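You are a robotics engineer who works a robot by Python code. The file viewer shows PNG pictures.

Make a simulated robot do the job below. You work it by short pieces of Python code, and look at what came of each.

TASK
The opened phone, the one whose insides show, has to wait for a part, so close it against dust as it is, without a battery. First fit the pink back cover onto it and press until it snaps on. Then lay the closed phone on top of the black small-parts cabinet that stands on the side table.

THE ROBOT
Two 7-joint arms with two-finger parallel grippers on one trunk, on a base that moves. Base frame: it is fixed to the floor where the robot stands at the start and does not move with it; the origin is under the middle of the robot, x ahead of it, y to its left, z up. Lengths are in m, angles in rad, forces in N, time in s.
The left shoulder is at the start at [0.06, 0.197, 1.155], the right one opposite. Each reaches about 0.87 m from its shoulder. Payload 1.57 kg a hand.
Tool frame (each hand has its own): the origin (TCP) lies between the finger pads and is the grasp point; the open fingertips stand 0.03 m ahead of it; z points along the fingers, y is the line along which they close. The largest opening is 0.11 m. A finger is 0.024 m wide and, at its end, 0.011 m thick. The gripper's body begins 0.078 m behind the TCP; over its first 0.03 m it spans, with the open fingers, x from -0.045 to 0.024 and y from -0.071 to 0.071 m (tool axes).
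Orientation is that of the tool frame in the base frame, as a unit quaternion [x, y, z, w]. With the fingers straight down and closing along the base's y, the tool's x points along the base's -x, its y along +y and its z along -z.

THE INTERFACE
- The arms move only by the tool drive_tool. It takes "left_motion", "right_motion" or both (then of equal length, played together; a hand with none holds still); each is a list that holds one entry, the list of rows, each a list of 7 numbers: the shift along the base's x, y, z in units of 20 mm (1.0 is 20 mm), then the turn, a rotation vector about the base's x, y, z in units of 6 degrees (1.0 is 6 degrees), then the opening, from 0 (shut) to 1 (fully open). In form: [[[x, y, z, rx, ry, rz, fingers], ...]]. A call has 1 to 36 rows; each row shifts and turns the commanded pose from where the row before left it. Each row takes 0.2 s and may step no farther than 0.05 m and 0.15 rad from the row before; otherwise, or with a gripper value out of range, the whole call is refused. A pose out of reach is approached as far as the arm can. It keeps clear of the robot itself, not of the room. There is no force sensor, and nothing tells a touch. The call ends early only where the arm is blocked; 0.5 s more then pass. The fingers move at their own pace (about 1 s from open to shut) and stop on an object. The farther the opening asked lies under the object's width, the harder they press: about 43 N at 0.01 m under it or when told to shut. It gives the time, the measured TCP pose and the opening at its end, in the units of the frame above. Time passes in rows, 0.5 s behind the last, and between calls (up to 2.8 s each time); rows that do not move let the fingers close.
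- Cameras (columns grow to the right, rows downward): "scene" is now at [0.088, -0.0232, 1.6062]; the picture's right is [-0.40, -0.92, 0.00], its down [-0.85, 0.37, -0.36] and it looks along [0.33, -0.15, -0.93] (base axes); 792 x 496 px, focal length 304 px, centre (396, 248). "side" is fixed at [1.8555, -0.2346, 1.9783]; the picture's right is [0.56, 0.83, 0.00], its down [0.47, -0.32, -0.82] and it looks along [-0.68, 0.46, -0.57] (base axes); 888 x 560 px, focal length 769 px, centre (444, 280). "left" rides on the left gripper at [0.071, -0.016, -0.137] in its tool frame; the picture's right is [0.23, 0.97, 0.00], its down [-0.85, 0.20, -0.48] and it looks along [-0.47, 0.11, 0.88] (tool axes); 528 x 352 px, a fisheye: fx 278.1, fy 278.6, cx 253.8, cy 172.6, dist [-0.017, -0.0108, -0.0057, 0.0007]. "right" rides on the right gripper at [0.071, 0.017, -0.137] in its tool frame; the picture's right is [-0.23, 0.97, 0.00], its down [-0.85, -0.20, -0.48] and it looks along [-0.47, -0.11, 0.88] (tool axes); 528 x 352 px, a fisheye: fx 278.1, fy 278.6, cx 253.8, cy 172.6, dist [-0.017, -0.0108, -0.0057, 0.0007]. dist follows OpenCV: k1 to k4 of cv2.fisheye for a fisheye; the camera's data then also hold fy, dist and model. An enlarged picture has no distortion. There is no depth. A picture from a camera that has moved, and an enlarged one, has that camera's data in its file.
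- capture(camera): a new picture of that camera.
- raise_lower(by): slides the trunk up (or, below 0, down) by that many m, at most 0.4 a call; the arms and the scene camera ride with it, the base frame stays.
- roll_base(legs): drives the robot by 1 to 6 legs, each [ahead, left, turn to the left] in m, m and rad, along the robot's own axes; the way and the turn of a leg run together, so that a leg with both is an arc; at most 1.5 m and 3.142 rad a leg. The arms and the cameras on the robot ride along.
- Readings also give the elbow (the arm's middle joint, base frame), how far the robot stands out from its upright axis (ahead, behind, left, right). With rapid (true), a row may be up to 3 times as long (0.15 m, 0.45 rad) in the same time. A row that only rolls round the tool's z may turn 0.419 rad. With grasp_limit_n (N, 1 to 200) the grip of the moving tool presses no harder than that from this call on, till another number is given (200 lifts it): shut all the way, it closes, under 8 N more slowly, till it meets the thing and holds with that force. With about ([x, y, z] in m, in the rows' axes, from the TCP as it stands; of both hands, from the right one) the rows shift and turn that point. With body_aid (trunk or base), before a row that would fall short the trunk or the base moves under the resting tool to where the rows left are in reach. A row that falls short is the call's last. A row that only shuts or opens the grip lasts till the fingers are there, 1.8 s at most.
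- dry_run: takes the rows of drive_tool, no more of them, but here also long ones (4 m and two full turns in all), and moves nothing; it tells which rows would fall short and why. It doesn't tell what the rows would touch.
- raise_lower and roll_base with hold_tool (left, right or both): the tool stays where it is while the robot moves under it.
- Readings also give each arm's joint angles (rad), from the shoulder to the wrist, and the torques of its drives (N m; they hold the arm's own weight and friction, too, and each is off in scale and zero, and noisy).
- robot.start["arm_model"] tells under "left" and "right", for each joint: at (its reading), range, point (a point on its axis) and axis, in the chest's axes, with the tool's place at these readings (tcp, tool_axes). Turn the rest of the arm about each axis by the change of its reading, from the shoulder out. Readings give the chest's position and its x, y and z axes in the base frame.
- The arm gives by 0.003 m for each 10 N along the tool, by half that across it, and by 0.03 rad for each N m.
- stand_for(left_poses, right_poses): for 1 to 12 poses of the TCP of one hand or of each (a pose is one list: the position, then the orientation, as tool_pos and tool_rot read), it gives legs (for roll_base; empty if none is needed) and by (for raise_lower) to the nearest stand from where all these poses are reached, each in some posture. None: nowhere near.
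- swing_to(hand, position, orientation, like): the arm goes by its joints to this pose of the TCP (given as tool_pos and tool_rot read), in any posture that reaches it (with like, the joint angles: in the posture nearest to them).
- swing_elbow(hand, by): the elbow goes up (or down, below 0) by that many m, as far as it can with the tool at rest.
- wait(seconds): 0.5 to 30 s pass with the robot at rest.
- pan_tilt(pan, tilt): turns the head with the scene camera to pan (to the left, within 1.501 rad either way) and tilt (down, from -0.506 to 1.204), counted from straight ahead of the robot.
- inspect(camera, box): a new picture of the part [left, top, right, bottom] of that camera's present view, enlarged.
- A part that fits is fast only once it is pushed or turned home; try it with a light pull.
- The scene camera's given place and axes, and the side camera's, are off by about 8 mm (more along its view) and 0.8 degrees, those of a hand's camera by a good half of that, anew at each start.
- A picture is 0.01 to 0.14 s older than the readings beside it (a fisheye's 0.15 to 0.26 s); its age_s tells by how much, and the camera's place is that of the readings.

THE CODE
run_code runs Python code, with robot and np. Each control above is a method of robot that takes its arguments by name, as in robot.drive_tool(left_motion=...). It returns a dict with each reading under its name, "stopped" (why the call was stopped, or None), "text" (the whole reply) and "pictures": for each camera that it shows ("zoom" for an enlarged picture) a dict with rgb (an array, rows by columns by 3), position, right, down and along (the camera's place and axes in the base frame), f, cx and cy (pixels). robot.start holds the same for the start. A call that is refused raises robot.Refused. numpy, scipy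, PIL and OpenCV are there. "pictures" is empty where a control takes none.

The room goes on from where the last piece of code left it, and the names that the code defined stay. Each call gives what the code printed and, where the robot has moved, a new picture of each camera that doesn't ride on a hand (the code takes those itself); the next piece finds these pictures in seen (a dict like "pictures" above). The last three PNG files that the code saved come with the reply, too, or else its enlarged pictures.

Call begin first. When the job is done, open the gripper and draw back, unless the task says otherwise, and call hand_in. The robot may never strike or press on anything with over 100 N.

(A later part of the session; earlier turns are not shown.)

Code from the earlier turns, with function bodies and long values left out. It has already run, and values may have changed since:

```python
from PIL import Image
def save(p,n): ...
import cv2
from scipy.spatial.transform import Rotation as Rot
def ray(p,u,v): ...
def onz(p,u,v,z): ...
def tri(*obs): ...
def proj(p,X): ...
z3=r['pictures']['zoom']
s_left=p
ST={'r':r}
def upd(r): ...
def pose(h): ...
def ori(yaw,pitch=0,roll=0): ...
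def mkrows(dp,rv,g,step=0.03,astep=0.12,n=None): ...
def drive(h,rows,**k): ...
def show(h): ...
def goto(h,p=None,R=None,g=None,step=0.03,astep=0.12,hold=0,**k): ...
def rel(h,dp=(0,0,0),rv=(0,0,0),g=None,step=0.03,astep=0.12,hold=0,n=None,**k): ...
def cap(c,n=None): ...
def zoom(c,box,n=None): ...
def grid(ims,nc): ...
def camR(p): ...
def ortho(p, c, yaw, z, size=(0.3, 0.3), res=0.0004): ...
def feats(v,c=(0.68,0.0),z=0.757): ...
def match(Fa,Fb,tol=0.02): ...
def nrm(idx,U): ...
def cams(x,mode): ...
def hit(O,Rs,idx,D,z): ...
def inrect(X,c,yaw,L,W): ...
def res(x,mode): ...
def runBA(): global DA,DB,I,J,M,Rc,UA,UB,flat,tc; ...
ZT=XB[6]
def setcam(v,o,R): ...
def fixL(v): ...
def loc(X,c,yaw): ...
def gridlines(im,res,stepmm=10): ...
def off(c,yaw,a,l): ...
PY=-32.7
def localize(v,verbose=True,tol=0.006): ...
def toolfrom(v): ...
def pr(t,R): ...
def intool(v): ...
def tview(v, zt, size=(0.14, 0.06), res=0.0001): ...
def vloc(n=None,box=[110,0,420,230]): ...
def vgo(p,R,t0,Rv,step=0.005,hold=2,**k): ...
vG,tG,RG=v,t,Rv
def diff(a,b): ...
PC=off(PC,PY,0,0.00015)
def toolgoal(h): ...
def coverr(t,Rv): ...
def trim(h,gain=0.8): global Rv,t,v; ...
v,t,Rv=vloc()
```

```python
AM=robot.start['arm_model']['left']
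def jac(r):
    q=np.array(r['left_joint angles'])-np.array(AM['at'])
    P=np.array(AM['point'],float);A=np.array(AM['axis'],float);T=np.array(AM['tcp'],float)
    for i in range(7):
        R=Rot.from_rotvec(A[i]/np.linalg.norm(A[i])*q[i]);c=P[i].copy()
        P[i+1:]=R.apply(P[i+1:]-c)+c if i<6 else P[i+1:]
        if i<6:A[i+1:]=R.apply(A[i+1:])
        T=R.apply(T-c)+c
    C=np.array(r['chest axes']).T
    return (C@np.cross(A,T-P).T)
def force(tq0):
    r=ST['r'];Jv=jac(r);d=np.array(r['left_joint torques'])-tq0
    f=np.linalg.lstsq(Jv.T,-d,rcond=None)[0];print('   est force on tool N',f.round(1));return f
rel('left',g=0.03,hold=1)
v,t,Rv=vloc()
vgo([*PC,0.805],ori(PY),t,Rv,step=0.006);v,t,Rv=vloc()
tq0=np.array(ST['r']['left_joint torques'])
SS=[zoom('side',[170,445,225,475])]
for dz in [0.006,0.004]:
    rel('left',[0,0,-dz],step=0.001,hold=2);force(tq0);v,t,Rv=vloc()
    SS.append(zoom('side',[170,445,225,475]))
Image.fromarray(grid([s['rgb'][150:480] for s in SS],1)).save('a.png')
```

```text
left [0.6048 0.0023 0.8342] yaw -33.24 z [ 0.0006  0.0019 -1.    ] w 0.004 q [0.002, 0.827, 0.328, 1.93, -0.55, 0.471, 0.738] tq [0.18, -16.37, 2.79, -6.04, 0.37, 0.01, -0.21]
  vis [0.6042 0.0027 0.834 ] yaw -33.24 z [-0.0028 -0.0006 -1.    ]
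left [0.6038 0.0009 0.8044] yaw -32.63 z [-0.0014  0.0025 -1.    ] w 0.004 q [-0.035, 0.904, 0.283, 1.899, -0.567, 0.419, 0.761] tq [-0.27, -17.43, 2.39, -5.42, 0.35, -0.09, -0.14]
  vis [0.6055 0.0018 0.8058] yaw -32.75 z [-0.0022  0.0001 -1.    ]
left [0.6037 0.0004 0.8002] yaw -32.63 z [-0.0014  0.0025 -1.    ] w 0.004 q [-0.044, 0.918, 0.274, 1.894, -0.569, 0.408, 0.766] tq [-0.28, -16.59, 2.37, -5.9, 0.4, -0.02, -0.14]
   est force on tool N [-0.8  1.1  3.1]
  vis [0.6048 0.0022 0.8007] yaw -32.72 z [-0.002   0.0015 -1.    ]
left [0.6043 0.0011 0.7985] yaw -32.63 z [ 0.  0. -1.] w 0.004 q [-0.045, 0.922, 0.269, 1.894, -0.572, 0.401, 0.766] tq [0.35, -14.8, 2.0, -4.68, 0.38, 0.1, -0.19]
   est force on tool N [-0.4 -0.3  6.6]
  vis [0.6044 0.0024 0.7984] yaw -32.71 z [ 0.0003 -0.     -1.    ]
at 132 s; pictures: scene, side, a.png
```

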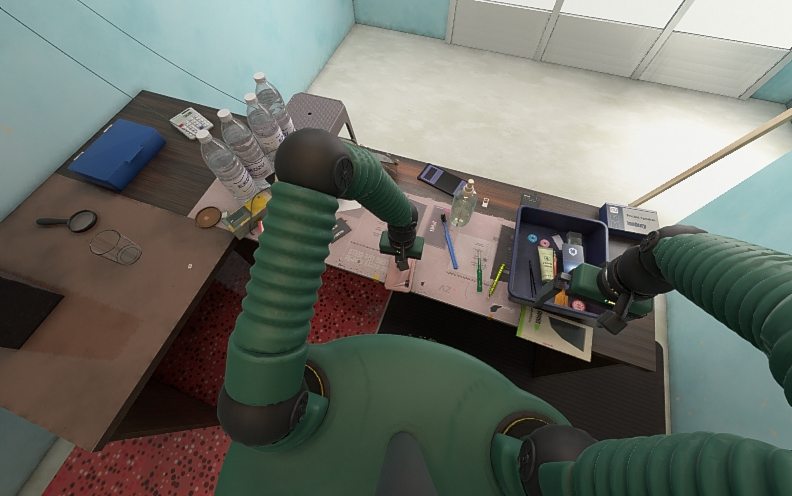

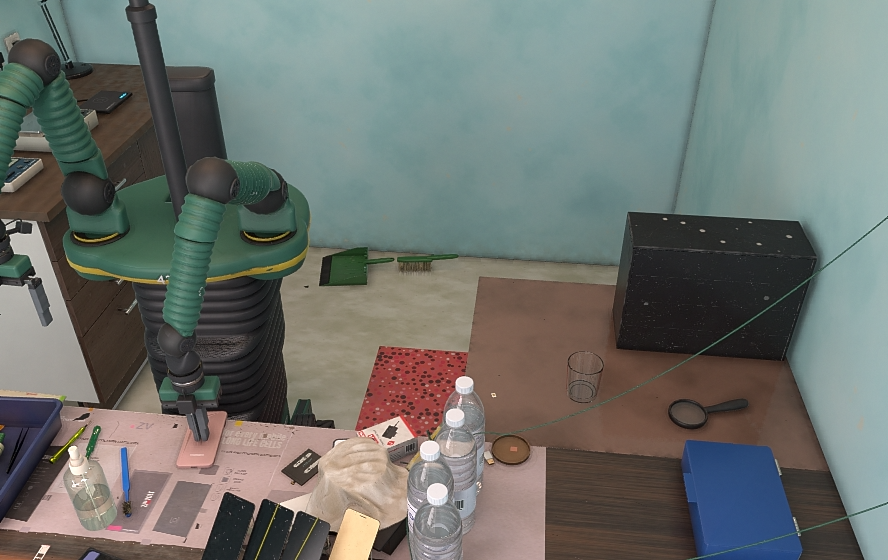

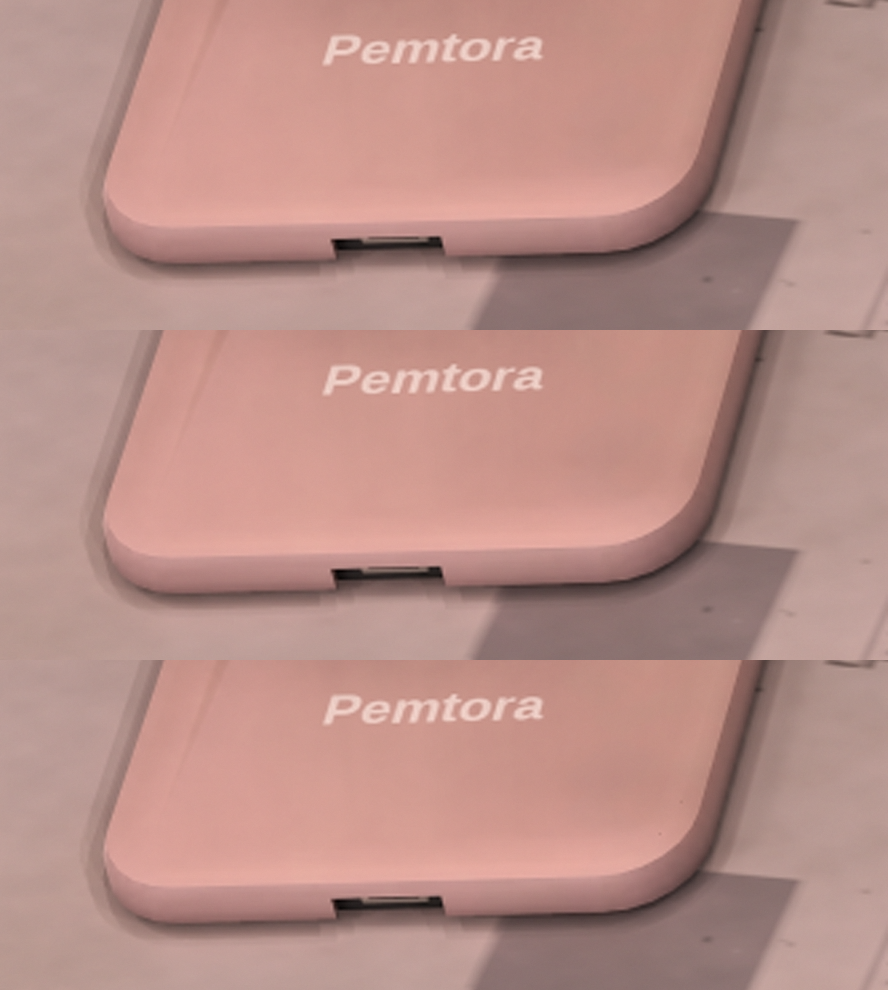

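```python
def shift(a,b,box):
    x0,y0,x1,y1=box;A=cv2.cvtColor(a['rgb'],cv2.COLOR_RGB2GRAY).astype(np.float32);B=cv2.cvtColor(b['rgb'],cv2.COLOR_RGB2GRAY).astype(np.float32)
    m=cv2.matchTemplate(B[y0-25:y1+25,x0-25:x1+25],A[y0:y1,x0:x1],cv2.TM_CCOEFF_NORMED);_,mx,_,(i,j)=cv2.minMaxLoc(m)
    sub=lambda l,c,r:0.5*(l-r)/(l-2*c+r)
    return round(mx,2),round(float(i-25+sub(*m[j,i-1:i+2])),2),round(float(j-25+sub(*m[j-1:j+2,i])),2)
for i in range(4):
    rel('left',[0,0,-0.004],step=0.001,hold=2);f=force(tq0);v,t,Rv=vloc()
    SS.append(zoom('side',[170,445,225,475]));print('   logo shift px',shift(SS[0],SS[-1],(315,175,555,225)))
    if f[2]>32: break
Image.fromarray(grid([s['rgb'][150:480] for s in (SS[0],SS[-2],SS[-1])],1)).save('a.png')
```

```text
left [0.6058 0.0013 0.7985] yaw -32.77 z [ 0.  0. -1.] w 0.004 q [-0.044, 0.925, 0.269, 1.887, -0.571, 0.405, 0.763] tq [-0.11, -11.01, 1.85, -3.7, 0.39, -0.24, -0.18]
   est force on tool N [-0.3  1.1 16.8]
  vis [0.6053 0.0024 0.7987] yaw -32.72 z [ 0.0012 -0.0006 -1.    ]
   logo shift px (0.99, 1.98, 2.6)
left [0.6058 0.0013 0.7983] yaw -32.77 z [ 0.0019 -0.0006 -1.    ] w 0.004 q [-0.044, 0.929, 0.269, 1.881, -0.571, 0.405, 0.763] tq [-0.2, -6.91, 1.27, -2.21, 0.46, -0.44, -0.19]
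   est force on tool N [-0.1  1.4 27.1]
  vis [0.6052 0.0025 0.7986] yaw -32.73 z [ 0.0037 -0.0023 -1.    ]
   logo shift px (0.99, 1.97, 2.72)
left [0.6057 0.0013 0.7983] yaw -32.74 z [ 0.0044  0.0008 -1.    ] w 0.004 q [-0.045, 0.93, 0.267, 1.88, -0.571, 0.405, 0.761] tq [-0.48, -4.28, 1.03, -1.51, 0.46, -0.58, -0.18]
   est force on tool N [-0.1  2.2 34. ]
  vis [0.6052 0.0025 0.7985] yaw -32.72 z [ 0.0046 -0.0024 -1.    ]
   logo shift px (0.99, 1.9, 2.75)
at 135 s; pictures: scene, side, a.png
```

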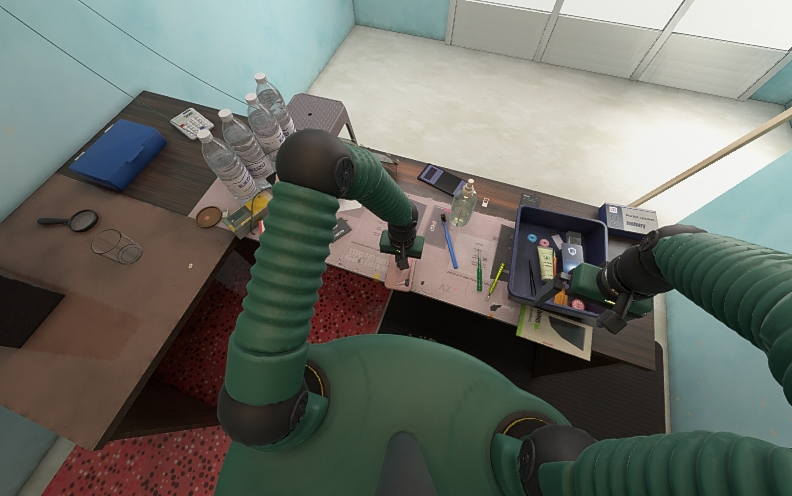

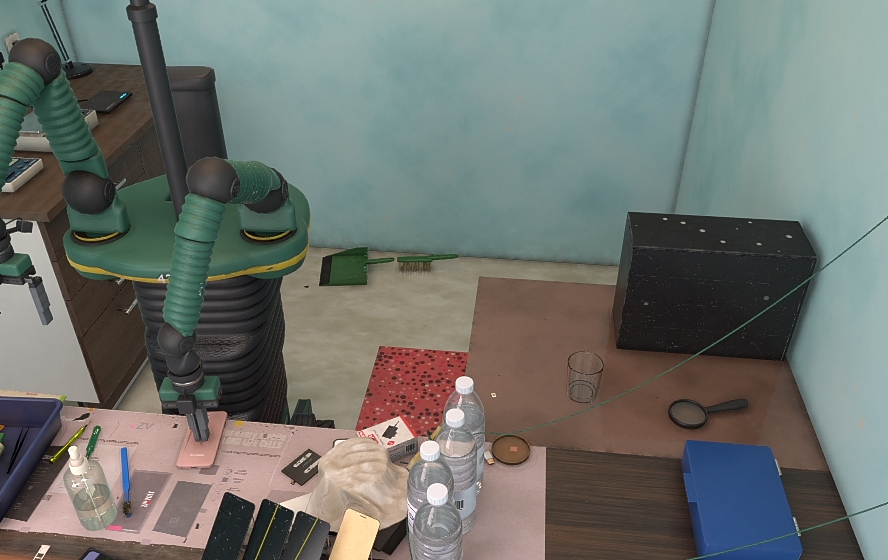

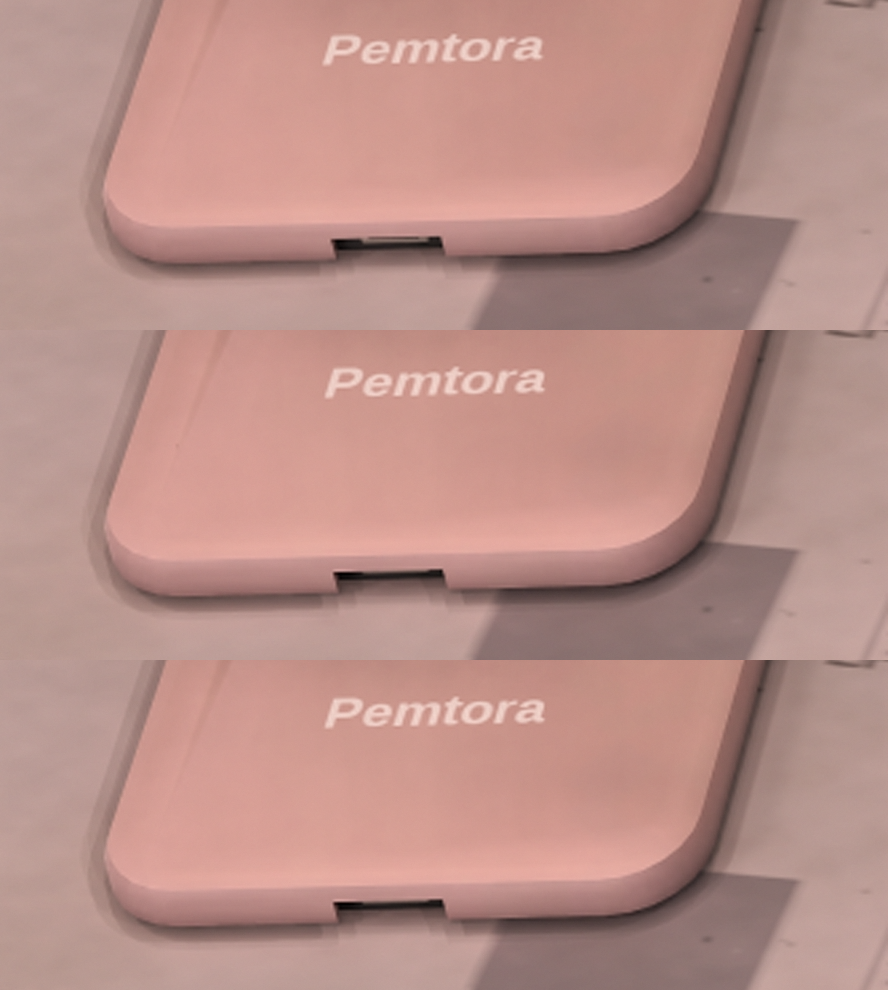

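```python
rel('left',[0,0,0.02],step=0.003,hold=1);force(tq0)
SS.append(zoom('side',[170,445,225,475]));print('   logo shift px',shift(SS[0],SS[-1],(315,175,555,225)))
for a in [0.045,-0.032]:
    v,t,Rv=vloc()
    q=off(PC,PY,a,0)
    vgo([*q,0.808],ori(PY),t,Rv,step=0.01);v,t,Rv=vloc()
    tq1=np.array(ST['r']['left_joint torques'])
    rel('left',[0,0,0.7988-t[2]-0.008],step=0.0015,hold=3);force(tq1)
    rel('left',[0,0,0.018],step=0.003,hold=1)
rel('left',[0,0,0.025],g=0.82,step=0.01,hold=2)
SS.append(zoom('side',[170,445,225,475]));print('   logo shift px',shift(SS[0],SS[-1],(315,175,555,225)))
v,t,Rv=vloc()
Image.fromarray(gridlines(ortho(v,PC,PY,ZT+0.006,(0.12,0.19),0.0002)[0],0.0002)).save('a.png')
zoom('side',[160,405,240,475],'c.png');
```

```text
left [0.6039 0.0003 0.8036] yaw -32.77 z [-0.0019  0.0006 -1.    ] w 0.004 q [-0.04, 0.906, 0.276, 1.897, -0.56, 0.414, 0.756] tq [0.15, -16.59, 2.52, -5.98, 0.39, 0.02, -0.21]
   est force on tool N [-1.1  1.   3. ]
   logo shift px (0.98, 1.77, 2.47)
  vis [0.605  0.0022 0.8046] yaw -32.77 z [-0.0018  0.0005 -1.    ]
left [ 0.6421 -0.0217  0.8072] yaw -32.16 z [ 0.0044  0.0008 -1.    ] w 0.004 q [0.017, 0.97, 0.337, 1.724, -0.564, 0.543, 0.705] tq [-0.26, -18.46, 2.91, -5.94, 0.36, -0.08, -0.13]
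  vis [ 0.6423 -0.0206  0.8082] yaw -32.23 z [ 0.0025  0.0011 -1.    ]
left [ 0.6412 -0.0229  0.7986] yaw -32.27 z [ 0.0063  0.0003 -1.    ] w 0.0038 q [0.003, 1.002, 0.323, 1.7, -0.567, 0.532, 0.707] tq [-0.82, -11.05, 2.72, -4.14, 0.55, -0.8, -0.14]
   est force on tool N [-0.4  3.4 18.6]
left [ 0.6415 -0.0225  0.8082] yaw -32.16 z [ 0.0038 -0.0011 -1.    ] w 0.0038 q [0.014, 0.967, 0.333, 1.724, -0.557, 0.541, 0.7] tq [0.54, -17.4, 2.99, -6.33, 0.33, -0.07, -0.2]
  vis [ 0.6423 -0.0216  0.8094] yaw -32.22 z [ 0.0048 -0.0003 -1.    ]
left [0.5763 0.0172 0.8055] yaw -32.88 z [ 0.0063  0.0002 -1.    ] w 0.0038 q [-0.093, 0.841, 0.234, 2.033, -0.586, 0.326, 0.833] tq [0.56, -15.66, 2.58, -5.48, 0.46, 0.06, -0.23]
  vis [0.5779 0.0196 0.8076] yaw -32.73 z [ 0.0056 -0.0005 -1.    ]
left [0.5768 0.019  0.7999] yaw -32.74 z [-0.0011 -0.0038 -1.    ] w 0.0038 q [-0.089, 0.876, 0.23, 2.011, -0.586, 0.318, 0.824] tq [-0.48, -9.39, 1.34, -4.0, 0.34, -0.79, -0.13]
   est force on tool N [-0.6  1.9 19. ]
left [0.5773 0.0189 0.8077] yaw -32.77 z [-0.0069 -0.0021 -1.    ] w 0.0038 q [-0.075, 0.841, 0.248, 2.032, -0.574, 0.332, 0.813] tq [0.47, -15.73, 2.61, -5.43, 0.39, 0.06, -0.2]
left [0.5774 0.019  0.8332] yaw -32.77 z [-0.0025 -0.0014 -1.    ] w 0.0903 q [-0.04, 0.773, 0.29, 2.054, -0.546, 0.386, 0.785] tq [0.45, -15.35, 2.65, -5.77, 0.4, 0.07, -0.21]
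   logo shift px (0.97, -1.41, 6.12)
  vis [0.5784 0.0196 0.8335] yaw -32.75 z [-0.0034 -0.0033 -1.    ]
at 152 s; pictures: scene, side, a.png, c.png
```

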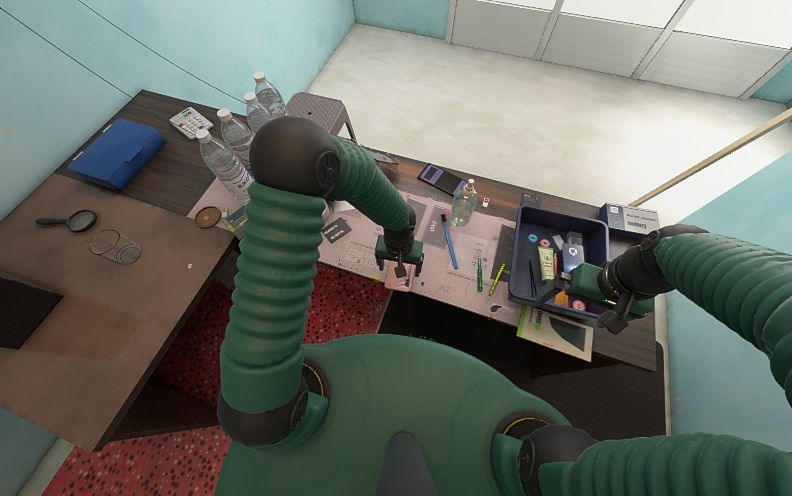

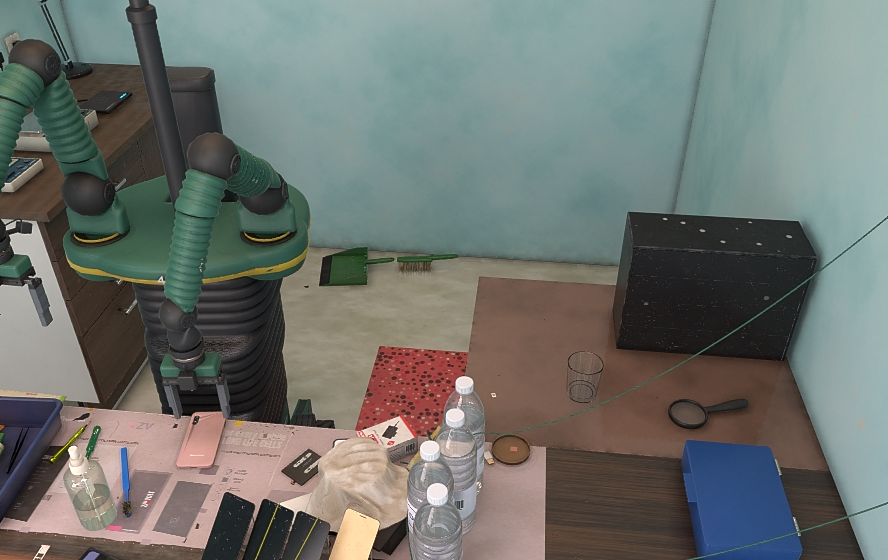

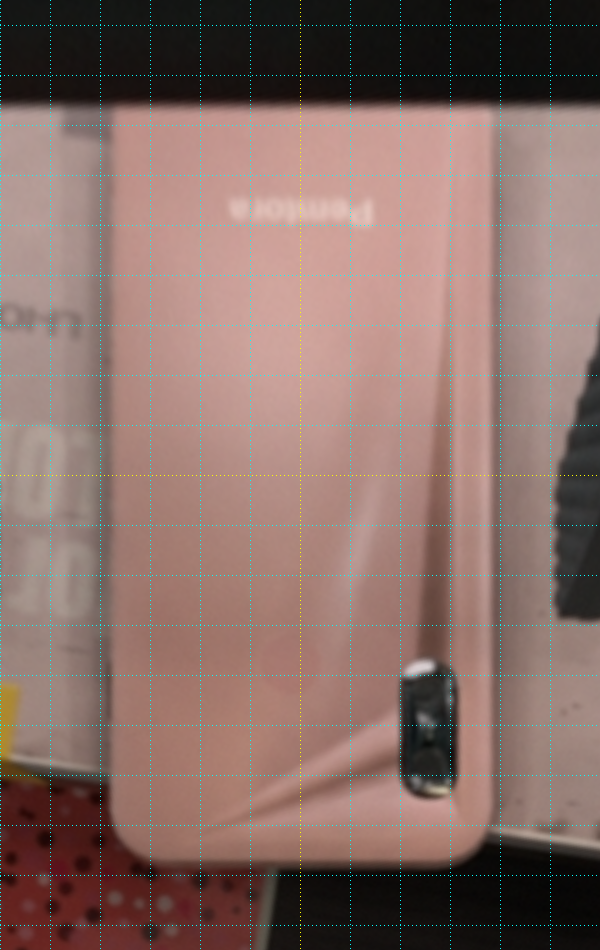

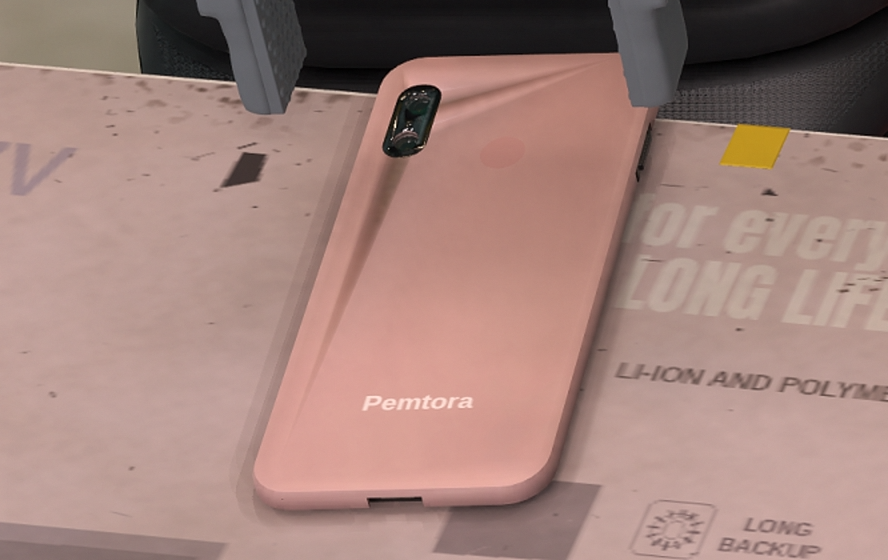

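```python
PC2=off(PC,PY,0.001,-0.0002)
vgo([*PC2,0.81],ori(PY),t,Rv,step=0.01);v,t,Rv=vloc()
vgo([*PC2,0.80],ori(PY),t,Rv,step=0.004);v,t,Rv=vloc()
vgo([*PC2,0.7938],ori(PY),t,Rv,step=0.003);v,t,Rv=vloc()
rel('left',g=0.079/0.11,hold=1)
rel('left',g=0.068/0.11,hold=3)
v,t,Rv=vloc(); vG,tG,RG=v,t,Rv
tqa=np.array(ST['r']['left_joint torques'])
rel('left',[0,0,0.004],step=0.001,hold=2)
v,t,Rv=vloc();print(diff(vG,v))
zoom('side',[160,405,240,475],'c.png');zoom('scene',[370,235,435,300],'b.png')
for a,b in [((188,90),(446,153)),((202,187),(484,157)),((664,115),(458,117)),((717,217),(490,119)),((155,472),(474,214))]:
    print(tri((z3,*a),(s_left,*b)))
```

```text
left [0.6048 0.0003 0.8086] yaw -32.63 z [ 0.0036  0.0052 -1.    ] w 0.0903 q [-0.047, 0.888, 0.272, 1.904, -0.552, 0.426, 0.754] tq [-0.28, -17.28, 2.4, -5.45, 0.32, -0.07, -0.14]
  vis [0.605  0.0021 0.8091] yaw -32.74 z [ 0.0021  0.005  -1.    ]
left [0.6029 0.0002 0.8006] yaw -32.63 z [ 0.0038 -0.0011 -1.    ] w 0.0903 q [-0.052, 0.911, 0.264, 1.901, -0.555, 0.4, 0.757] tq [-0.1, -17.4, 2.41, -5.45, 0.39, -0.07, -0.15]
  vis [0.6041 0.0021 0.8   ] yaw -32.74 z [-0.0001 -0.003  -1.    ]
left [ 0.6052 -0.0001  0.7935] yaw -32.77 z [ 0.0014 -0.0025 -1.    ] w 0.0903 q [-0.038, 0.937, 0.278, 1.885, -0.602, 0.4, 0.789] tq [0.13, -17.45, 2.61, -5.17, 0.43, -0.11, -0.2]
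  vis [0.6057 0.0014 0.7949] yaw -32.73 z [ 0.0008 -0.0005 -1.    ]
left [ 0.6047 -0.0005  0.7933] yaw -32.77 z [ 0.0019 -0.0006 -1.    ] w 0.0796 q [-0.04, 0.939, 0.278, 1.883, -0.6, 0.4, 0.791] tq [0.17, -17.24, 2.83, -5.55, 0.39, -0.01, -0.18]
left [ 0.6047 -0.      0.7936] yaw -32.77 z [ 0.0019 -0.0006 -1.    ] w 0.0765 q [-0.038, 0.937, 0.278, 1.885, -0.6, 0.401, 0.789] tq [0.26, -17.42, 2.76, -5.81, 0.39, 0.01, -0.17]
  vis [0.6054 0.0016 0.7948] yaw -32.72 z [ 0.0003  0.0013 -1.    ]
left [ 0.6054 -0.0006  0.7974] yaw -32.77 z [ 0.0019 -0.0006 -1.    ] w 0.0765 q [-0.035, 0.93, 0.281, 1.885, -0.597, 0.408, 0.785] tq [0.01, -17.1, 2.7, -5.75, 0.39, 0.0, -0.17]
  vis [0.606  0.0012 0.7977] yaw -32.76 z [-0.0008 -0.0006 -1.    ]
[(1.0, 0.0, 0.0), (1.0, 0.0, 0.0)]
(array([0.7893, 1.0289, 1.07  ]), [0.00900207583190305, 0.00900207583190318])
(array([0.9041, 0.9288, 1.0697]), [0.009901357087386767, 0.009901357087386606])
(array([1.0493, 1.3122, 1.0794]), [0.01009906633519601, 0.01009906633519579])
(array([1.1666, 1.2115, 1.0812]), [0.01160386698173884, 0.011603866981739291])
(array([0.9125, 0.9228, 0.7864]), [0.012081247652412398, 0.012081247652412136])
at 158 s; pictures: scene, side, c.png, b.png
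```

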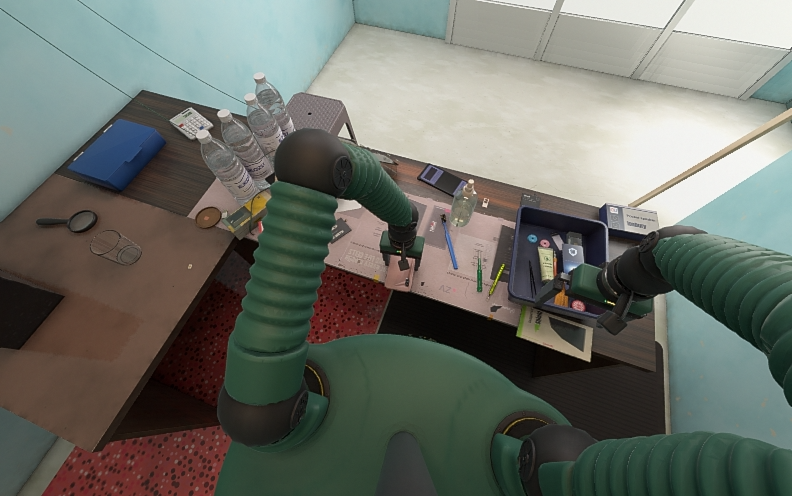

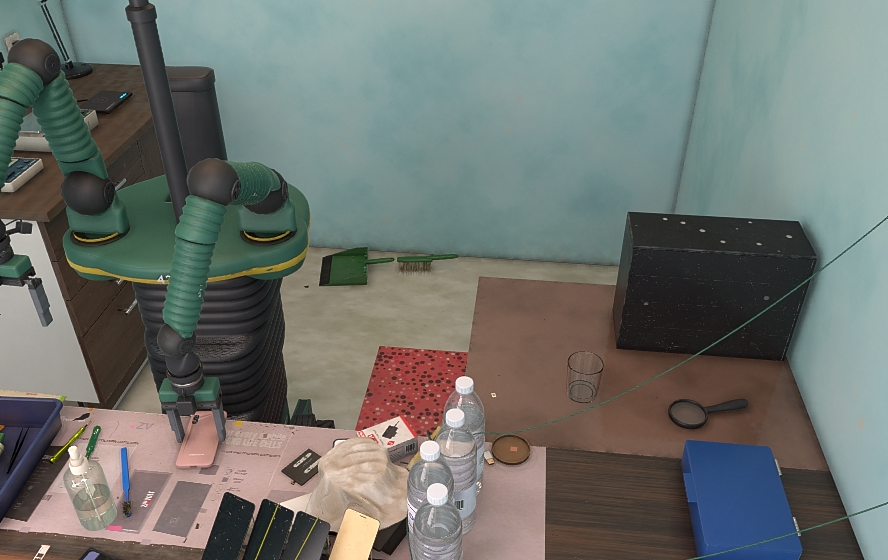

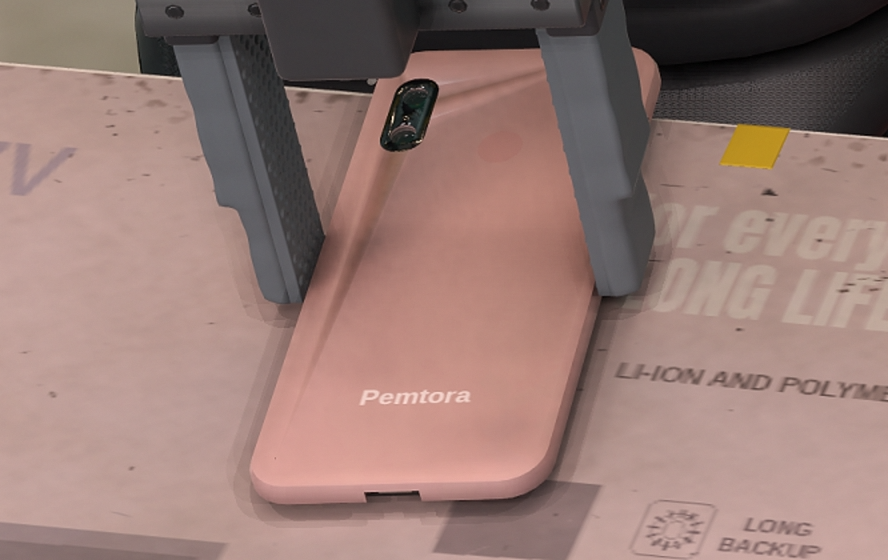

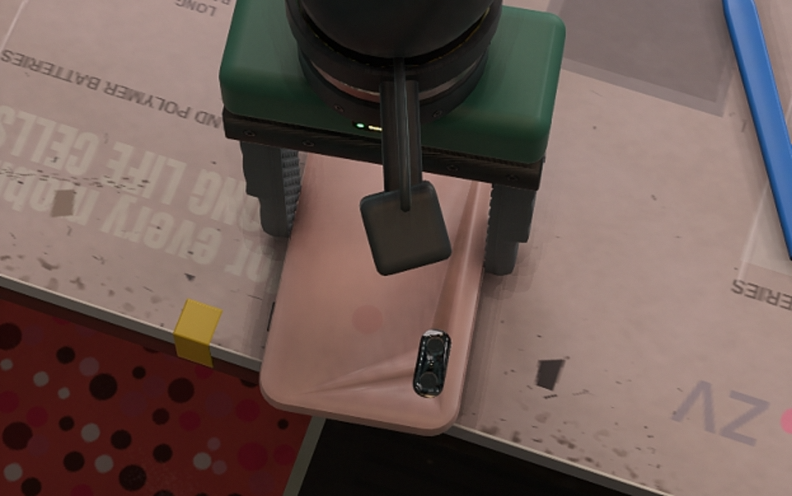

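```python
rel('left',[0,0,0.02],step=0.003,hold=3)
upd(robot.wait(seconds=2))
v,t,Rv=vloc('a.png');print(diff(vG,v))
zoom('side',[160,400,240,475],'c.png');
print(robot.stand_for(left_poses=[[0.92,1.055,1.102,*ori(47.5).as_quat()],[0.92,1.055,1.2,*ori(47.5).as_quat()]])['text'])
```

```text
left [ 0.6064 -0.0017  0.8184] yaw -32.63 z [ 0.0019 -0.0006 -1.    ] w 0.0765 q [-0.012, 0.878, 0.311, 1.904, -0.574, 0.447, 0.766] tq [0.02, -17.01, 2.77, -5.88, 0.39, -0.04, -0.18]
  vis [0.6064 0.001  0.818 ] yaw -32.75 z [-0.0014 -0.0013 -1.    ]
[(1.0, 0.0, 0.0), (0.99, 0.0, 0.0)]
legs: [[0.075, 0.45, 0.0]]
by: 0.2
at 163 s; pictures: scene, side, a.png, c.png
```

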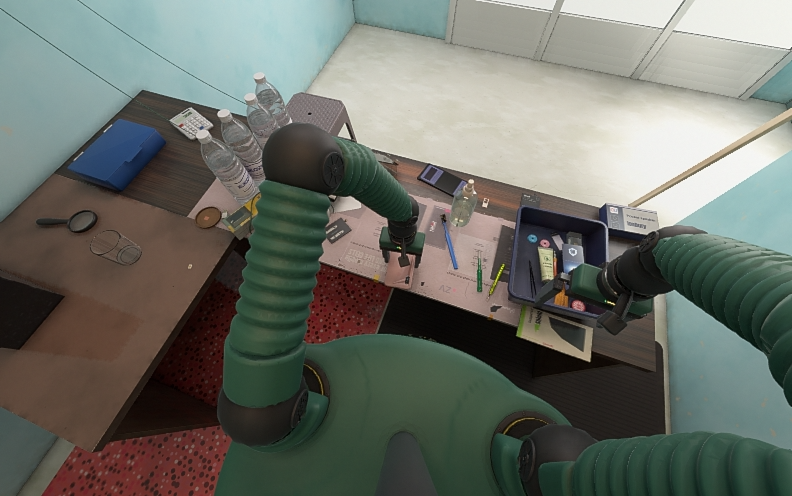

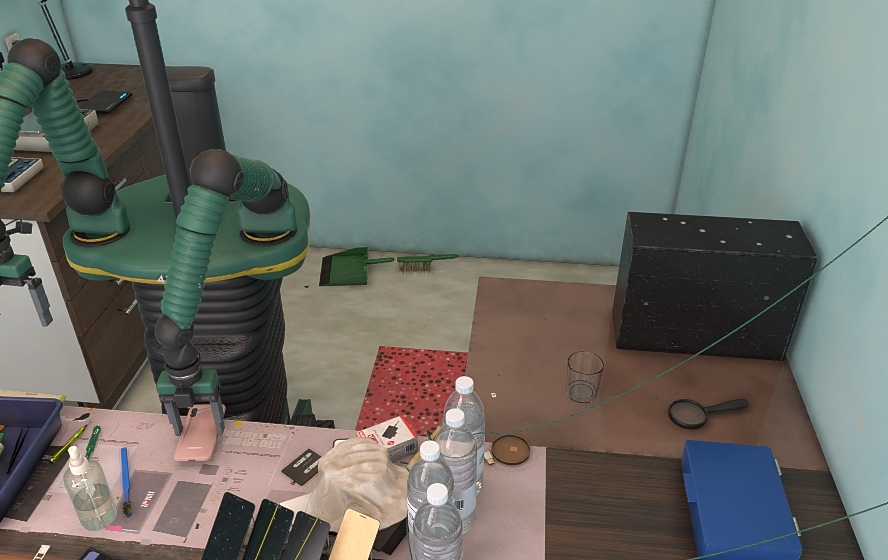

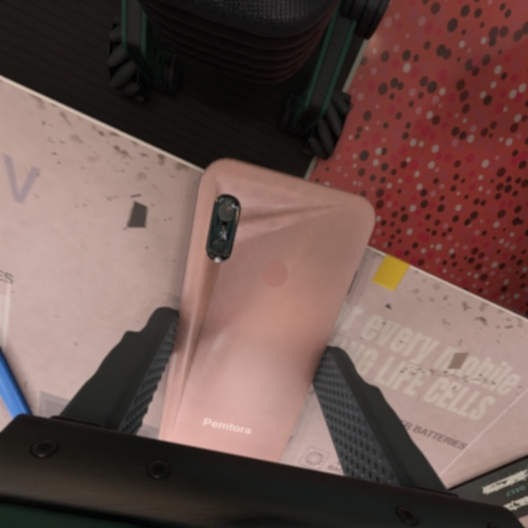

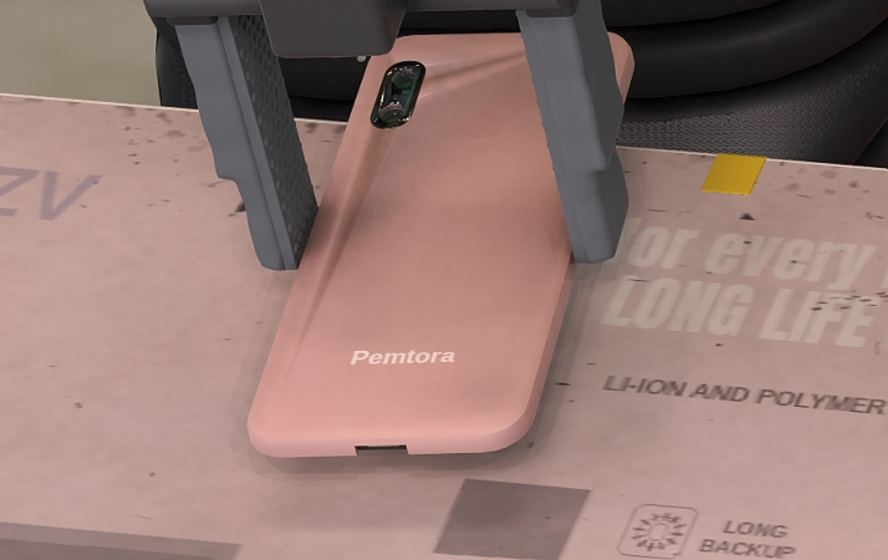

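```python
vgo(tG+[0,0,0.004],RG,t,Rv,step=0.003);v,t,Rv=vloc()
vgo(tG,RG,t,Rv,step=0.001);v,t,Rv=vloc()
rel('left',g=0.084/0.11,hold=2);v,t,Rv=vloc()
vgo([tG[0],tG[1],0.7929],ori(PY),t,Rv,step=0.001);v,t,Rv=vloc()
rel('left',g=0.079/0.11,hold=1)
rel('left',g=0.066/0.11,hold=3)
v,t,Rv=vloc(); vG,tG,RG=v,t,Rv
rel('left',[0,0,0.02],step=0.003,hold=2)
v,t,Rv=vloc();print(diff(vG,v))
zoom('side',[160,400,240,475],'c.png');
U=np.array([np.cos(np.radians(-42.4)),np.sin(np.radians(-42.4))]);Vv=np.array([-U[1],U[0]])
uv_=lambda X:np.array([X[:2]@U,X[:2]@Vv]).round(3)
sd=robot.start['pictures']['side']
for n,px,z in [('wall',(222,243),0),('wall',(615,266),0),('bin',(268,272),0),('pan',(320,285),0),('pan',(368,284),0),('brush',(415,273),0),('backdesk',(100,405),0),('backdesk',(220,250),0),('rug',(379,347),0),('rug',(467,352),0),('tbl corner',(480,277),0.775),('tbl',(467,400),0.775),('tbl wall',(788,360),0.775),('tbl wall',(828,470),0.762),('tbl end',(615,285),0.775)]:
    print(n,uv_(onz(sd,*px,z)))
```

```text
left [0.6044 0.0017 0.8002] yaw -32.77 z [ 0.0019 -0.0006 -1.    ] w 0.0765 q [-0.037, 0.92, 0.279, 1.895, -0.588, 0.407, 0.778] tq [0.34, -17.73, 2.85, -5.68, 0.42, 0.04, -0.17]
  vis [0.605  0.0022 0.8004] yaw -32.77 z [ 0.0002 -0.0004 -1.    ]
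left [0.6052 0.0008 0.7944] yaw -32.77 z [ 0.0019 -0.0006 -1.    ] w 0.0765 q [-0.042, 0.937, 0.272, 1.883, -0.59, 0.4, 0.78] tq [0.18, -17.54, 2.65, -5.49, 0.38, -0.1, -0.18]
  vis [0.6059 0.0019 0.7948] yaw -32.75 z [-0.0004  0.0002 -1.    ]
left [0.6055 0.0007 0.7939] yaw -32.77 z [-0.0019  0.0006 -1.    ] w 0.0842 q [-0.042, 0.939, 0.272, 1.881, -0.59, 0.401, 0.78] tq [0.12, -17.03, 2.69, -5.58, 0.41, 0.0, -0.16]
  vis [0.6061 0.0018 0.7944] yaw -32.73 z [-0.0007  0.0013 -1.    ]
left [0.606  0.0002 0.7921] yaw -32.63 z [-0.0014  0.0025 -1.    ] w 0.0842 q [-0.045, 0.942, 0.269, 1.88, -0.59, 0.398, 0.782] tq [0.06, -17.55, 2.75, -5.34, 0.4, -0.03, -0.18]
  vis [0.6054 0.0012 0.7927] yaw -32.72 z [-0.      0.0015 -1.    ]
left [0.6059 0.0007 0.7918] yaw -32.77 z [-0.0014  0.0025 -1.    ] w 0.0793 q [-0.045, 0.944, 0.269, 1.88, -0.592, 0.398, 0.782] tq [0.04, -17.14, 2.66, -5.5, 0.39, 0.02, -0.18]
left [0.6055 0.0002 0.792 ] yaw -32.77 z [-0.0014  0.0025 -1.    ] w 0.076 q [-0.047, 0.942, 0.271, 1.878, -0.59, 0.401, 0.782] tq [0.19, -17.53, 2.65, -5.63, 0.39, -0.03, -0.17]
  vis [0.6048 0.0012 0.7927] yaw -32.75 z [-0.0006  0.0043 -1.    ]
left [0.6057 0.0012 0.814 ] yaw -32.77 z [-0.0014  0.0025 -1.    ] w 0.076 q [-0.024, 0.885, 0.297, 1.906, -0.569, 0.435, 0.763] tq [0.36, -17.41, 3.05, -5.86, 0.46, 0.06, -0.21]
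  vis [0.605  0.0022 0.8125] yaw -32.74 z [-0.0028  0.0025 -1.    ]
[(1.0, 0.0, 0.0), (0.99, 0.0, 0.0)]
wall [-1.428 -0.421]
wall [-1.492  1.445]
bin [-1.221 -0.121]
pan [-1.154  0.141]
pan [-1.192  0.35 ]
brush [-1.307  0.543]
backdesk [-0.309 -0.447]
backdesk [-1.367 -0.407]
rug [-0.772  0.49 ]
rug [-0.791  0.841]
tbl corner [-0.202  0.932]
tbl [0.281 0.953]
tbl wall [0.039 1.692]
tbl wall [0.366 1.704]
tbl end [-0.215  1.297]
at 172 s; pictures: scene, side, c.png
```

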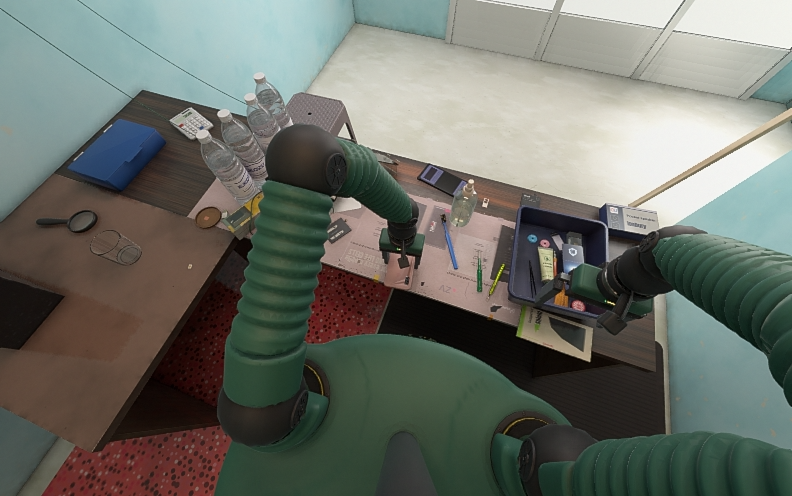

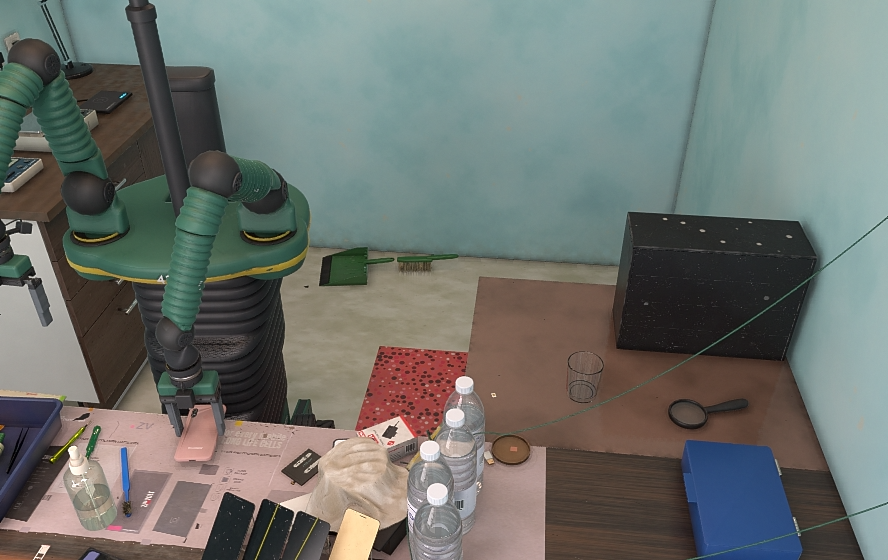

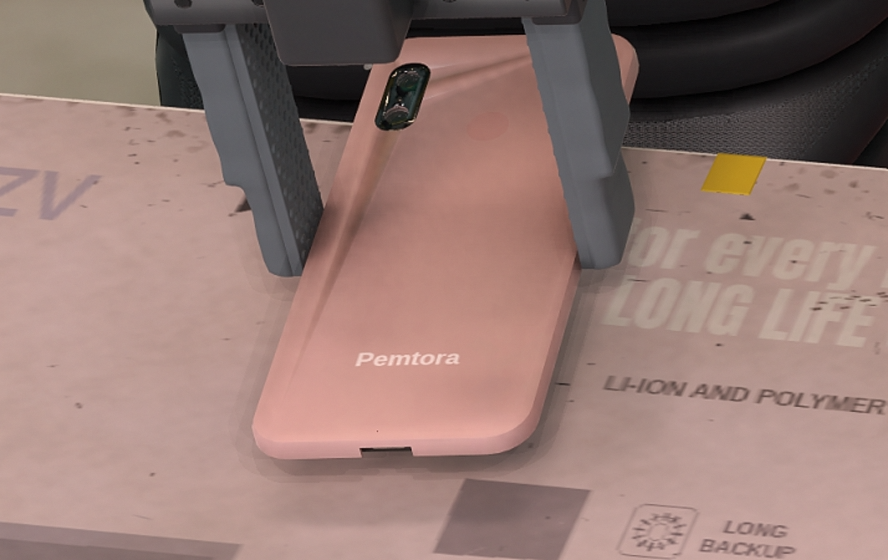

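```python
goto('left',[0.60,0.04,0.90],ori(PY),step=0.012)
goto('left',[0.58,0.10,1.0],ori(10),step=0.012,astep=0.06)
goto('left',[0.58,0.10,1.0],ori(56),step=0.012,astep=0.06)
print(diff(vG,zoom('left',[110,0,420,230])))
r=upd(robot.raise_lower(by=0.22));print(r['stopped']);show('left')
r=upd(robot.roll_base(legs=[[-0.1,0,0],[0,0,-0.146],[-0.53,0.12,0]]));print(r['text'])
print(diff(vG,zoom('left',[110,0,420,230])))
upd(robot.pan_tilt(pan=1.3,tilt=1.0));
```

```text
left [0.6    0.038  0.8984] yaw -32.77 z [ 0.0063  0.0002 -1.    ] w 0.076 q [0.131, 0.604, 0.41, 2.089, -0.471, 0.531, 0.648] tq [-0.2, -15.32, 2.5, -6.3, 0.31, -0.07, -0.15]
left [0.5805 0.1014 1.0005] yaw 10.33 z [-0.002  -0.0002 -1.    ] w 0.076 q [0.269, 0.18, 0.419, 2.258, -0.11, 0.721, 1.0] tq [-0.34, -10.58, 1.24, -8.04, 0.32, 0.06, -0.15]
left [0.5796 0.0993 1.0013] yaw 55.69 z [-0.0026 -0.0036 -1.    ] w 0.076 q [0.155, 0.175, 0.3, 2.258, -0.075, 0.716, 1.763] tq [0.59, -11.72, 1.3, -7.44, 0.47, -0.05, -0.23]
[(0.85, 0.0, 0.2), (0.97, 0.0, 0.0)]
None
left [0.5808 0.0989 1.2201] yaw 55.54 z [-0.0008 -0.0027 -1.    ] w 0.076 q [0.173, 0.173, 0.319, 2.26, -0.08, 0.717, 1.766] tq [0.49, -11.34, 1.3, -7.6, 0.47, -0.01, -0.2]
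clock: 192.8
left_tool_pos: [0.1757, 0.5382, 1.2213]
left_tool_rot: [-0.401, 0.916, 0.0, 0.0]
left_grip_width: 0.076
left_joint angles: [0.173, 0.175, 0.319, 2.258, -0.08, 0.719, 1.766]
left_joint torques: [-0.01, -10.99, 1.16, -8.06, 0.32, -0.01, -0.14]
left_elbow: [0.0356, 0.7255, 1.6743]
right_tool_pos: [-0.1545, 0.2458, 1.2423]
right_tool_rot: [0.44, 0.898, 0.0, 0.001]
right_grip_width: 0.1098
right_joint angles: [0.112, 0.016, -0.197, 2.36, 0.007, 0.766, -0.143]
right_joint torques: [-1.06, -5.79, 0.45, -5.71, 0.02, 0.01, 0.08]
right_elbow: [-0.2763, 0.4551, 1.6859]
trunk travel left (down, up): [-0.869, 0.121]
robot x, y, heading: [-0.203, 0.6749, -0.733]
stands out: [0.431, 0.326, 0.3, 0.353]
chest position: [-0.2064, 0.6759, 1.3735]
chest axes: [[0.7393, -0.6734, -0.0007], [0.6734, 0.7393, -0.0006], [0.0009, 0.0, 1.0]]
head pan, tilt: [0.201, 1.098]
[(0.84, -0.4, 0.0), (0.96, 0.0, 0.0)]
at 195 s; pictures: scene, side, 238_zoom.png, 241_zoom.png
```

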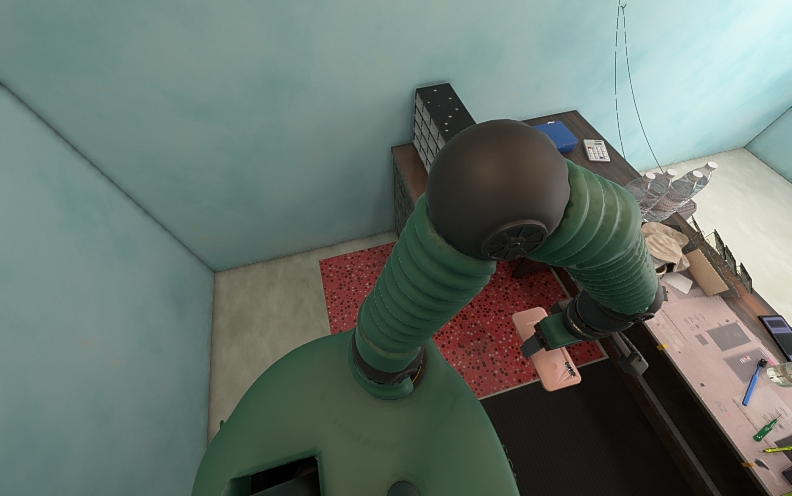

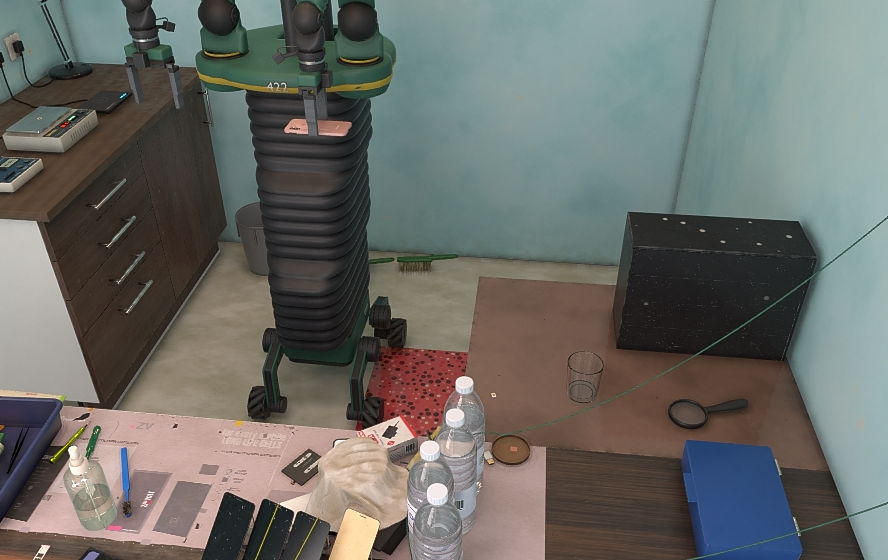

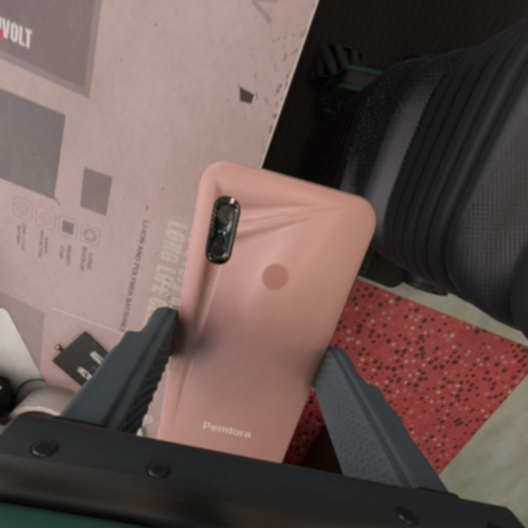

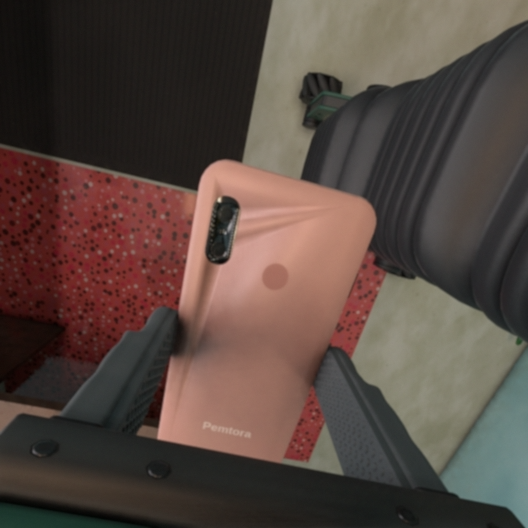

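```python
for px in [(258,418),(367,425)]: print(uv_(onz(sd,*px,0.0)))
r=upd(robot.roll_base(legs=[[-0.01,0.85,0]]));print(r['text'])
print(uv_(np.array(r['robot x, y, heading'])))
upd(robot.pan_tilt(pan=0.3,tilt=0.9))
v=zoom('left',[110,0,420,230]);print(diff(vG,v))
cap('left','a.png');
```

```text
[-0.326  0.144]
[-0.347  0.537]
clock: 199.4
left_tool_pos: [0.7342, 1.1555, 1.2206]
left_tool_rot: [-0.395, 0.919, -0.001, -0.002]
left_grip_width: 0.076
left_joint angles: [0.169, 0.173, 0.321, 2.258, -0.08, 0.719, 1.772]
left_joint torques: [0.26, -11.36, 1.24, -7.46, 0.5, -0.14, -0.19]
left_elbow: [0.5949, 1.3455, 1.6763]
right_tool_pos: [0.4014, 0.8659, 1.2419]
right_tool_rot: [0.445, 0.895, 0.0, 0.0]
right_grip_width: 0.1098
right_joint angles: [0.113, 0.016, -0.201, 2.36, 0.007, 0.766, -0.148]
right_joint torques: [-0.98, -6.61, 0.3, -5.2, -0.15, 0.06, 0.06]
right_elbow: [0.2823, 1.0774, 1.6836]
trunk travel left (down, up): [-0.869, 0.121]
robot x, y, heading: [0.3501, 1.2958, -0.749]
stands out: [0.432, 0.326, 0.308, 0.353]
chest position: [0.355, 1.2964, 1.3734]
chest axes: [[0.7308, -0.6826, -0.0016], [0.6826, 0.7308, -0.0019], [0.0025, 0.0003, 1.0]]
head pan, tilt: [1.302, 1.0]
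[-0.615  1.193]
[(0.85, -0.2, 0.0), (0.96, 0.0, 0.0)]
at 201 s; pictures: scene, side, a.png
```

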